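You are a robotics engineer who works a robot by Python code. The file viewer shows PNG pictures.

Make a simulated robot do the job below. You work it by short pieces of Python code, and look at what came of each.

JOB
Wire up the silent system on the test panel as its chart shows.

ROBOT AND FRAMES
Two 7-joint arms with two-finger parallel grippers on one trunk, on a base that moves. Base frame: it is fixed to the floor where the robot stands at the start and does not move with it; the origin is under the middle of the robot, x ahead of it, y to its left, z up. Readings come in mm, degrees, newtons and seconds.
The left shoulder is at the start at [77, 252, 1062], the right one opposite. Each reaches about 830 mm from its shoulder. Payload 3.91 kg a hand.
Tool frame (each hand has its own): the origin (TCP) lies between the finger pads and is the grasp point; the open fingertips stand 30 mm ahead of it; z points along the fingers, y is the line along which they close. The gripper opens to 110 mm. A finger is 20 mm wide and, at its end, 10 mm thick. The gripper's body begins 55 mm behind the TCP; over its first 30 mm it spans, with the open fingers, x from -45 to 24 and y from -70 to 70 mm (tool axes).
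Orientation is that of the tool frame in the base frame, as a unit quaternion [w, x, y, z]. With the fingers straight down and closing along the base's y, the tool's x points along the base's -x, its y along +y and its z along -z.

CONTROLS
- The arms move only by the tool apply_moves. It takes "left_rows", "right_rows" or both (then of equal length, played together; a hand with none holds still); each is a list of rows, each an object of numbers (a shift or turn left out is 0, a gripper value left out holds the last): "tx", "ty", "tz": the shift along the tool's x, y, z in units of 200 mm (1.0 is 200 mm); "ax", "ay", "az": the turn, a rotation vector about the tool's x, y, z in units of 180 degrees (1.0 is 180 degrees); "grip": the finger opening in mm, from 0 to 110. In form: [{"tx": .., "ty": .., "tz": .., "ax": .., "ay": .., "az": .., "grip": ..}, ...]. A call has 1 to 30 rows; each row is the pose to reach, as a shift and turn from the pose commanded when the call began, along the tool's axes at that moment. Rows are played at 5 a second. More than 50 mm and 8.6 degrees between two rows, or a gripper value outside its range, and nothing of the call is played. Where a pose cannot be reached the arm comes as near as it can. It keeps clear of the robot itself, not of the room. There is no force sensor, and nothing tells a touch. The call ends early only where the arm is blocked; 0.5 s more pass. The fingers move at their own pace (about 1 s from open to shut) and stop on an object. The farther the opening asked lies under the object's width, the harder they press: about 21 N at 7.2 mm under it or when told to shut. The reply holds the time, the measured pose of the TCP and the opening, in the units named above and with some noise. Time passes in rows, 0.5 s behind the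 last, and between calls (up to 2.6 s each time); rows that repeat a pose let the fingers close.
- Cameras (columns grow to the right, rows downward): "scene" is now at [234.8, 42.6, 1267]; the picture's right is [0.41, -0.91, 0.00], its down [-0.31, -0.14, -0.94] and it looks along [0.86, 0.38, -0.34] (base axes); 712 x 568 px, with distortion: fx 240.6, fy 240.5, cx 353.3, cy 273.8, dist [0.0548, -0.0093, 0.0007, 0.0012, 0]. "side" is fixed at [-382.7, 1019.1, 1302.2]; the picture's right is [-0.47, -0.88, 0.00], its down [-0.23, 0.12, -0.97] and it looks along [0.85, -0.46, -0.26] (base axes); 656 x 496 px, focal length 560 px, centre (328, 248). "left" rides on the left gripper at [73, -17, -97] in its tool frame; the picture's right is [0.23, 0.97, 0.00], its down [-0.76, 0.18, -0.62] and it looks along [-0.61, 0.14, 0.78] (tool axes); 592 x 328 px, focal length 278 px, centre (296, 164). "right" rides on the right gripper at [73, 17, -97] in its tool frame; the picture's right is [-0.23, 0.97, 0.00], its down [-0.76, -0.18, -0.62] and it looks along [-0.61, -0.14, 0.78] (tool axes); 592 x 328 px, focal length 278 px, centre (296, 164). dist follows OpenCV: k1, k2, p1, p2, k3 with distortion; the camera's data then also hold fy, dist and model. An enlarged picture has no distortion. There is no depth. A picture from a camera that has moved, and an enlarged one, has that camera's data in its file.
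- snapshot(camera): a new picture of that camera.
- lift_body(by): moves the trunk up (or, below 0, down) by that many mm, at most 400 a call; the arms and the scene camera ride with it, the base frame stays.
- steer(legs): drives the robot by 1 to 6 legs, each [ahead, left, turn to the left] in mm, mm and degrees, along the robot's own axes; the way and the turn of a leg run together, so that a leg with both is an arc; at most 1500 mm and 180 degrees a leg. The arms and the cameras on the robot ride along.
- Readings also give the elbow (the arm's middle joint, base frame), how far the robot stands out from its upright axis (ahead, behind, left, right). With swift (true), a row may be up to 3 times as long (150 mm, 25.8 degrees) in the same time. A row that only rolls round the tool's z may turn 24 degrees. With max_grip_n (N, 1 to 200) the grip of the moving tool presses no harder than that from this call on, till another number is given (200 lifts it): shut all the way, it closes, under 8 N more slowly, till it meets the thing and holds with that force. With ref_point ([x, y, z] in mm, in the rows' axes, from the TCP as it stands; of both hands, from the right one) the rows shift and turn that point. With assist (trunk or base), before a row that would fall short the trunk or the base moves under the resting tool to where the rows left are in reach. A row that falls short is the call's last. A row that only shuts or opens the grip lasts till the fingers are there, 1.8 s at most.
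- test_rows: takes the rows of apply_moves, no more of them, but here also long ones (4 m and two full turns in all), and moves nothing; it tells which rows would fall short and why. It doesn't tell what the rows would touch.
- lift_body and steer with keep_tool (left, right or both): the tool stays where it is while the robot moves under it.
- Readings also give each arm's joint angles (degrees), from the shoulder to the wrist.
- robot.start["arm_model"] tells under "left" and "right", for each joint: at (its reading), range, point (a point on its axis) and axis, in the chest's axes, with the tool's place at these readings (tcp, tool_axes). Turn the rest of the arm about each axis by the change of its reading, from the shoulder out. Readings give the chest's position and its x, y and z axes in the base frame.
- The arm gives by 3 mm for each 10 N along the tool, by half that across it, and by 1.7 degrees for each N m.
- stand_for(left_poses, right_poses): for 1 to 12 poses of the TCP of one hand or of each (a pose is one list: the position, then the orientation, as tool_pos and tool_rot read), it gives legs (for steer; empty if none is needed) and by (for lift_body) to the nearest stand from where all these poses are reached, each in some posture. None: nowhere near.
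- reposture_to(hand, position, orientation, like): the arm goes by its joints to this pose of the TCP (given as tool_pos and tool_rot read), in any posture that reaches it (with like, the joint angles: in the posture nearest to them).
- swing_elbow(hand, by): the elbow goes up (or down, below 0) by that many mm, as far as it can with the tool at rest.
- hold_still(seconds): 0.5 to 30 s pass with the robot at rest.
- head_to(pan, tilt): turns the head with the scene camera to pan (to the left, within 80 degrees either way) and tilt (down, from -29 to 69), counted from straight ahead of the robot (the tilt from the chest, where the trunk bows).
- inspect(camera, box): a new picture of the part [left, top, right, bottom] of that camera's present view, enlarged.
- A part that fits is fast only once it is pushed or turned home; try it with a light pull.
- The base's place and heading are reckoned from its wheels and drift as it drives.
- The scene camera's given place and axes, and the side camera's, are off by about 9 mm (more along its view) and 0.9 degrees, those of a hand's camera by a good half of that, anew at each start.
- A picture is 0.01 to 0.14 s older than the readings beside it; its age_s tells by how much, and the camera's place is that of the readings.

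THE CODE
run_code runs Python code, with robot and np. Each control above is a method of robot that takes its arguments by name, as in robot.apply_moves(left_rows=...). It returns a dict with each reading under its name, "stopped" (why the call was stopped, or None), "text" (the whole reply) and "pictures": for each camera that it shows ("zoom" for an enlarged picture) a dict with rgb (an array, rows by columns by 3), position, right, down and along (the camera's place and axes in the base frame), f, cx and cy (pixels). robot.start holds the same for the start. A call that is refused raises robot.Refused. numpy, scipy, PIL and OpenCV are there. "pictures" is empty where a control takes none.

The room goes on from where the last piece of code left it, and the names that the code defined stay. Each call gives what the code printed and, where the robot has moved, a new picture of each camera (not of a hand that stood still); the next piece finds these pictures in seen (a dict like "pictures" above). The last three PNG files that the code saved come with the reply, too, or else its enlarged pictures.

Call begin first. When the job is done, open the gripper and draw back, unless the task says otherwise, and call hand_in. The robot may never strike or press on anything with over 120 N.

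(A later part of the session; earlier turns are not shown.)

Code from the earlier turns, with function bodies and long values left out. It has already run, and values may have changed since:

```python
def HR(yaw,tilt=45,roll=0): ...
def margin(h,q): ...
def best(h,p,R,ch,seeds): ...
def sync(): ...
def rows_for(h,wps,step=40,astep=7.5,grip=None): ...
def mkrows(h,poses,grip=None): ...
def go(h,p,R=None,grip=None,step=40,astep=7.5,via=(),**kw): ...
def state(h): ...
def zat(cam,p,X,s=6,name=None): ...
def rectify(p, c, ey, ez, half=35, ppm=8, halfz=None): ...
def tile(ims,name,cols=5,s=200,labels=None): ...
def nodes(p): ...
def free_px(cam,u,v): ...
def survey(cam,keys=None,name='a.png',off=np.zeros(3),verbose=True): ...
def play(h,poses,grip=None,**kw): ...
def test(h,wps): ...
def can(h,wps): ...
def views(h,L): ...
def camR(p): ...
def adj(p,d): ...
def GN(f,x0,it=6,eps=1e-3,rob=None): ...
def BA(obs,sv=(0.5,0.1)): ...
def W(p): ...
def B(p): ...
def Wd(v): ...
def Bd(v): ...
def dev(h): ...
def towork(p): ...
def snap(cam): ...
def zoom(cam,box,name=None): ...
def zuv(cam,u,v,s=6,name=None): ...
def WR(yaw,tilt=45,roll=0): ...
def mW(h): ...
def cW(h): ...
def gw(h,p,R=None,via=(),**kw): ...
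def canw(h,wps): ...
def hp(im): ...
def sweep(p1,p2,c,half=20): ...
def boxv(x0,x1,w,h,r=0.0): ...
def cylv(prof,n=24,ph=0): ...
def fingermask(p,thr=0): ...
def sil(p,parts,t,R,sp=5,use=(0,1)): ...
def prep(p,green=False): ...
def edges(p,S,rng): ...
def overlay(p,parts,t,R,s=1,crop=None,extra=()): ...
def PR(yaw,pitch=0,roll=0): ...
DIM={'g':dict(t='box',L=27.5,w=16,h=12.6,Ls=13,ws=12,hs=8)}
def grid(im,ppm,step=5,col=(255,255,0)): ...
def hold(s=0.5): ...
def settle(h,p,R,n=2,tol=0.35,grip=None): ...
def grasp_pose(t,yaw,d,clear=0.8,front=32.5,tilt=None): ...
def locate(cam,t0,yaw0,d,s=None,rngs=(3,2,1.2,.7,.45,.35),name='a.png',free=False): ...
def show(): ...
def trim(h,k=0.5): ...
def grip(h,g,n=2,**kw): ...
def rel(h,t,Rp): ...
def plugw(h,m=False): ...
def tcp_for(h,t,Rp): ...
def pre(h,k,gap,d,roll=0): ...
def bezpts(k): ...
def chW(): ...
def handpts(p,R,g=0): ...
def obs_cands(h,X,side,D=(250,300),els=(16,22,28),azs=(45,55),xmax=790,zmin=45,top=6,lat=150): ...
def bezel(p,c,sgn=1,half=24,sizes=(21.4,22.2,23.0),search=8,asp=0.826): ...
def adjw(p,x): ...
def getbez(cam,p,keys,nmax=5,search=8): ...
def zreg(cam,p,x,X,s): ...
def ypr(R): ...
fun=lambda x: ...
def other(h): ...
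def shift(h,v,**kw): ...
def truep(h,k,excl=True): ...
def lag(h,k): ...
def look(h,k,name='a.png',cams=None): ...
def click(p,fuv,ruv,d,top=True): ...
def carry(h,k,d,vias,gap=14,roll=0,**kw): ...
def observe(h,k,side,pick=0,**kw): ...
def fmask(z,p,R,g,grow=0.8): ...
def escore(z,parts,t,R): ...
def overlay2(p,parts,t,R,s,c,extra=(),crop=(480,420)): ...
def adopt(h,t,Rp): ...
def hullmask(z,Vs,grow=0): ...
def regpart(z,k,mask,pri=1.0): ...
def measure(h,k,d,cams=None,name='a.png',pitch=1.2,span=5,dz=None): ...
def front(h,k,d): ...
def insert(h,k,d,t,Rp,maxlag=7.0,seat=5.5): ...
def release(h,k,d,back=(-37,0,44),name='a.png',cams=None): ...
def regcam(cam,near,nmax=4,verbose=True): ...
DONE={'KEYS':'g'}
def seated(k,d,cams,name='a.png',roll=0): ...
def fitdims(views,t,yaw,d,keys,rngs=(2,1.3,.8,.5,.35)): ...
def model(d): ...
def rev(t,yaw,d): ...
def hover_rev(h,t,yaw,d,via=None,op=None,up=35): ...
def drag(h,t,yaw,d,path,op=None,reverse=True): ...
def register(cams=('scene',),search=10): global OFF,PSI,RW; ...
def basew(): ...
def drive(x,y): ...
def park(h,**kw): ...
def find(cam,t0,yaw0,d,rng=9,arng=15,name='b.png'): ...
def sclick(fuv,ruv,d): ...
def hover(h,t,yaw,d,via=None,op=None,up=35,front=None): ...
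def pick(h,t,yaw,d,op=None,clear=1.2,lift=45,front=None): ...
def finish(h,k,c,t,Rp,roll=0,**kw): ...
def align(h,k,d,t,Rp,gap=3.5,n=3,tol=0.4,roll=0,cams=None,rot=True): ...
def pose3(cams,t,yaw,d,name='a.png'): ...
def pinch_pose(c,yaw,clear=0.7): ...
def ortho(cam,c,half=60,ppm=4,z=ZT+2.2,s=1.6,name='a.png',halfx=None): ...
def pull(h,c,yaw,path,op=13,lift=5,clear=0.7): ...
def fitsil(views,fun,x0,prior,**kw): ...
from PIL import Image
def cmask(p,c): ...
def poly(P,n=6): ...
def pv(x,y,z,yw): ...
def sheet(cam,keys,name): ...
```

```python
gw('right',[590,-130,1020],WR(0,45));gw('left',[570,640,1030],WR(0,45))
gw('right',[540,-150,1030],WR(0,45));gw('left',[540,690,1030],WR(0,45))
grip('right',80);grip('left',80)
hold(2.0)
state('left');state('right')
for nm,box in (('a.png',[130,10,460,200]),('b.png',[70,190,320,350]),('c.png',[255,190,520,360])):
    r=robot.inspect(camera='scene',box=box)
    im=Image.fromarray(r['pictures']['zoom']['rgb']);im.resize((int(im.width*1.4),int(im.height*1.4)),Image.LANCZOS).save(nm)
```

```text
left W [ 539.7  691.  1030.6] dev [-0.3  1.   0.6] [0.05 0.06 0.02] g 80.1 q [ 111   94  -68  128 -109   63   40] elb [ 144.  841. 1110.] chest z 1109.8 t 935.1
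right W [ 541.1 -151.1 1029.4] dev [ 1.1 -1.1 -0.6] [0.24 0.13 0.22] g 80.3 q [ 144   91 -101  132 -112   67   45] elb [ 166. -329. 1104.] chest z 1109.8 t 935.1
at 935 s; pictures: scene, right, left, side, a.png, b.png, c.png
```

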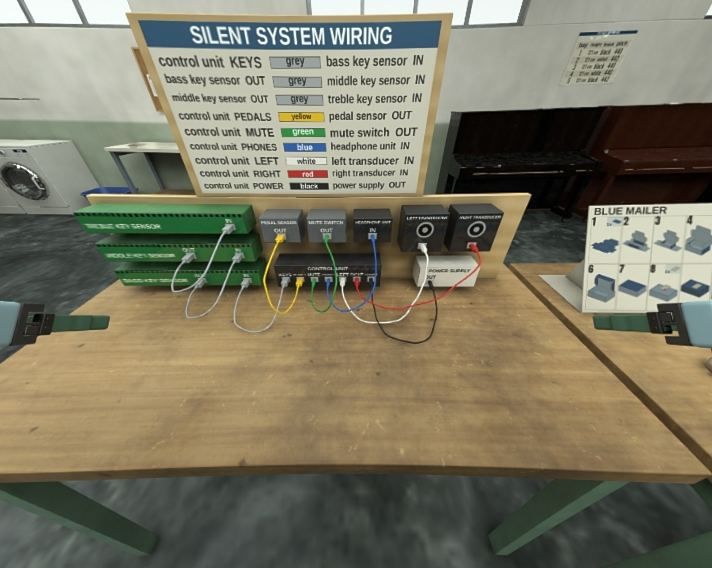

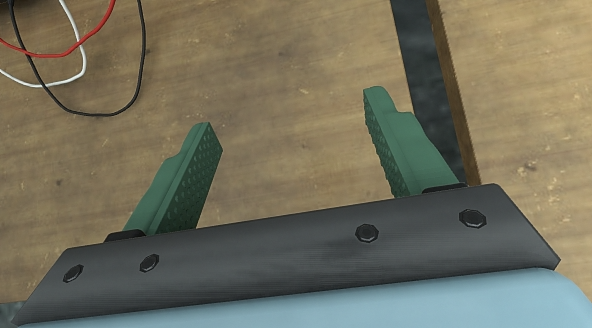

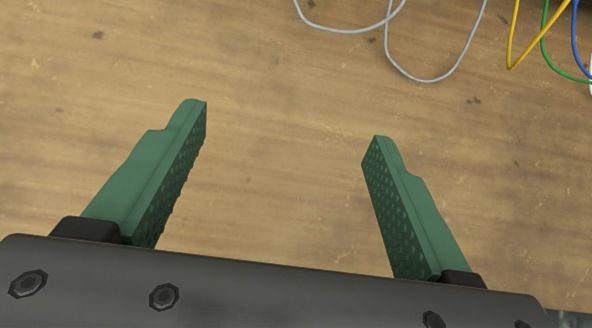

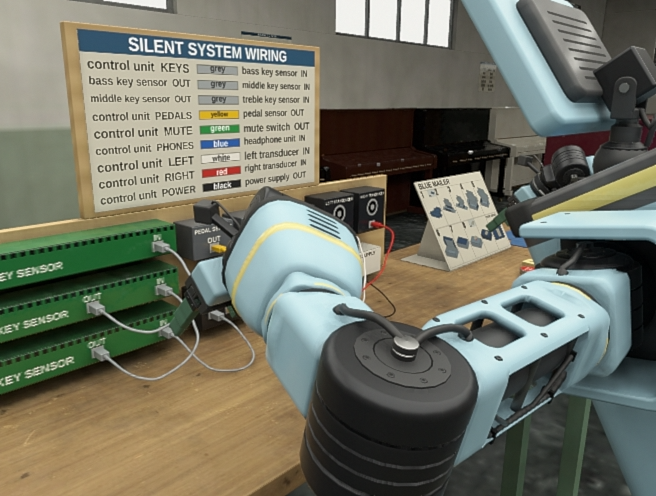

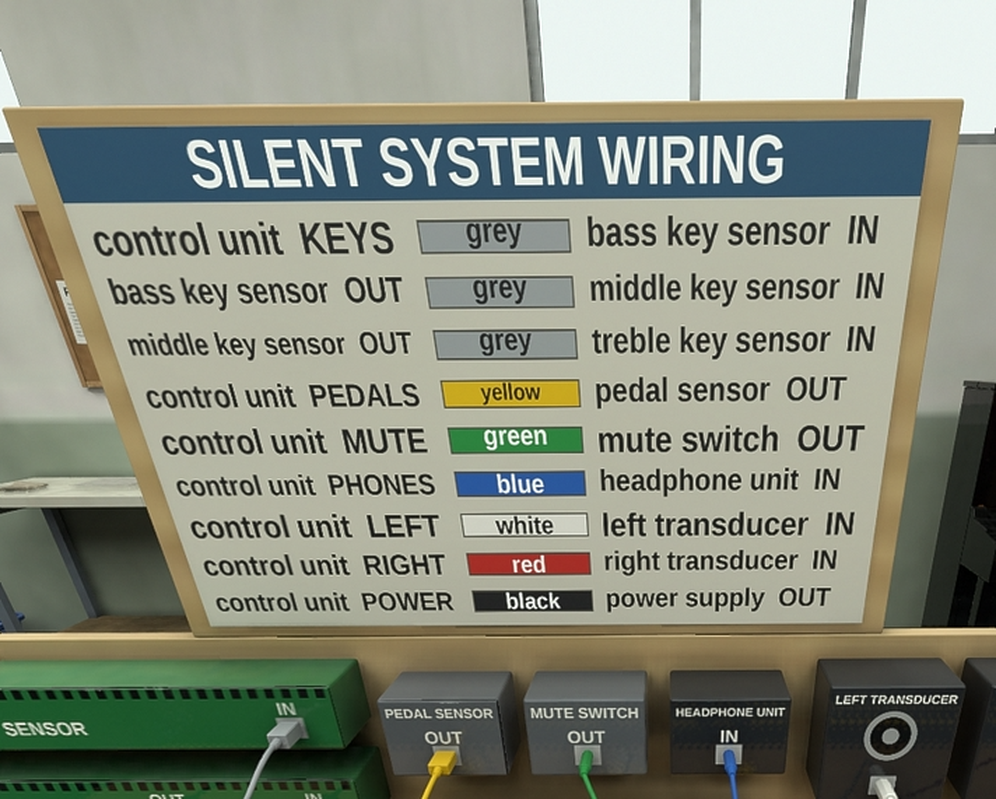

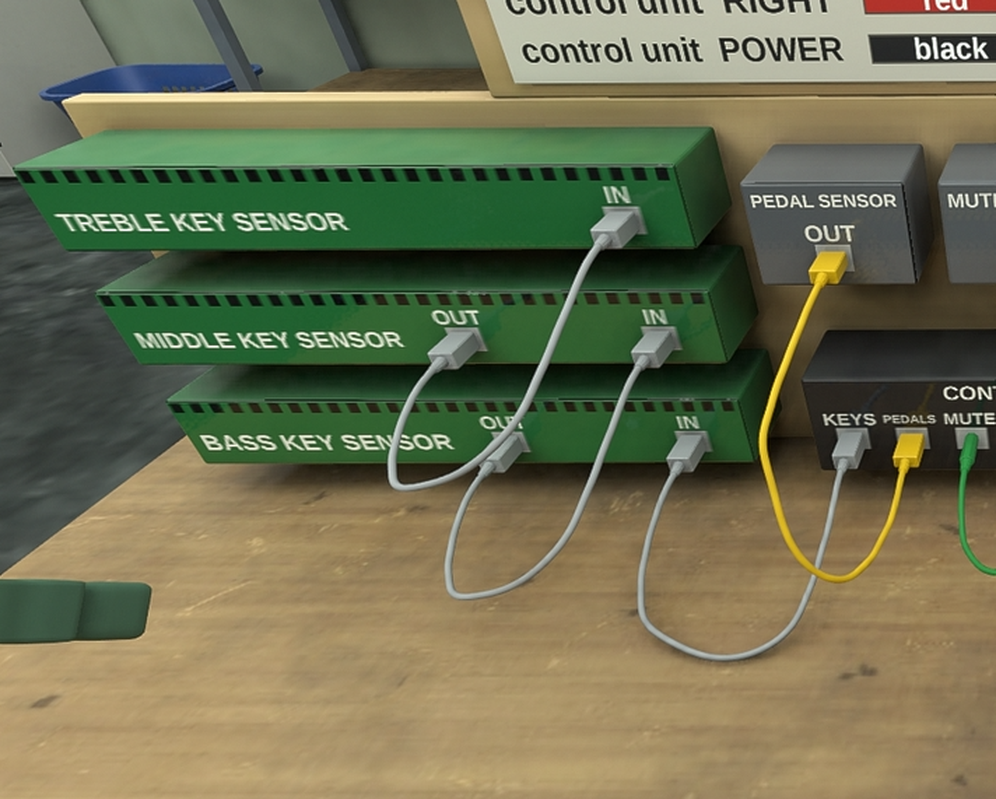

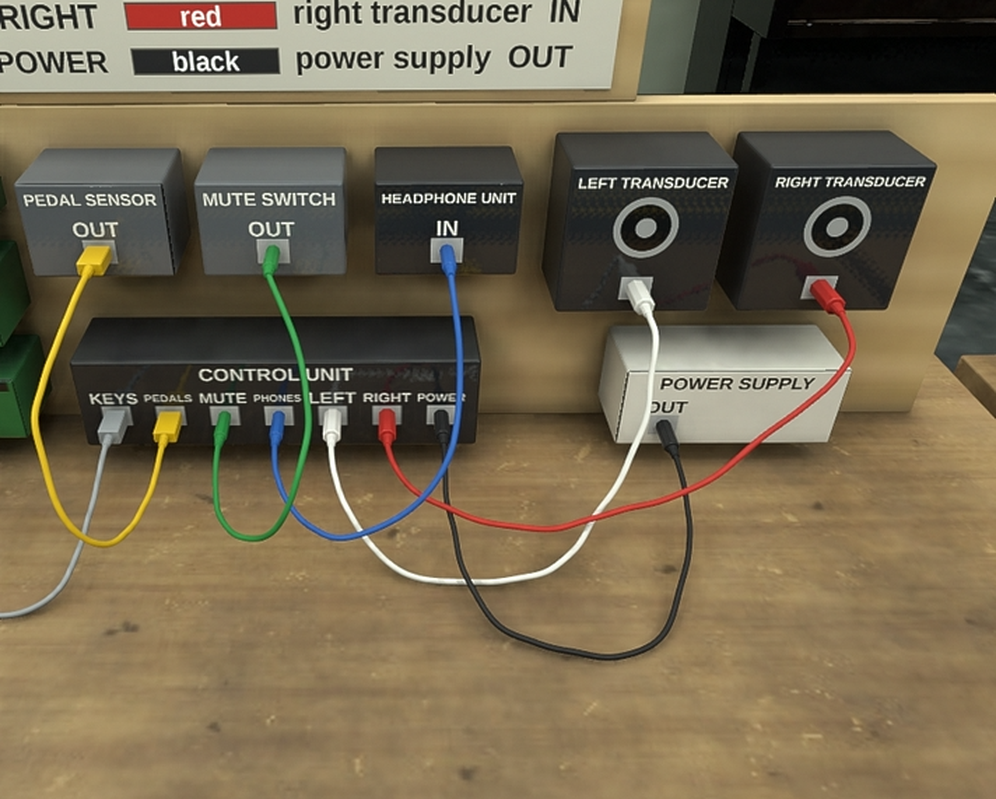

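Request:
hand_in()

```text
Handed in.
```

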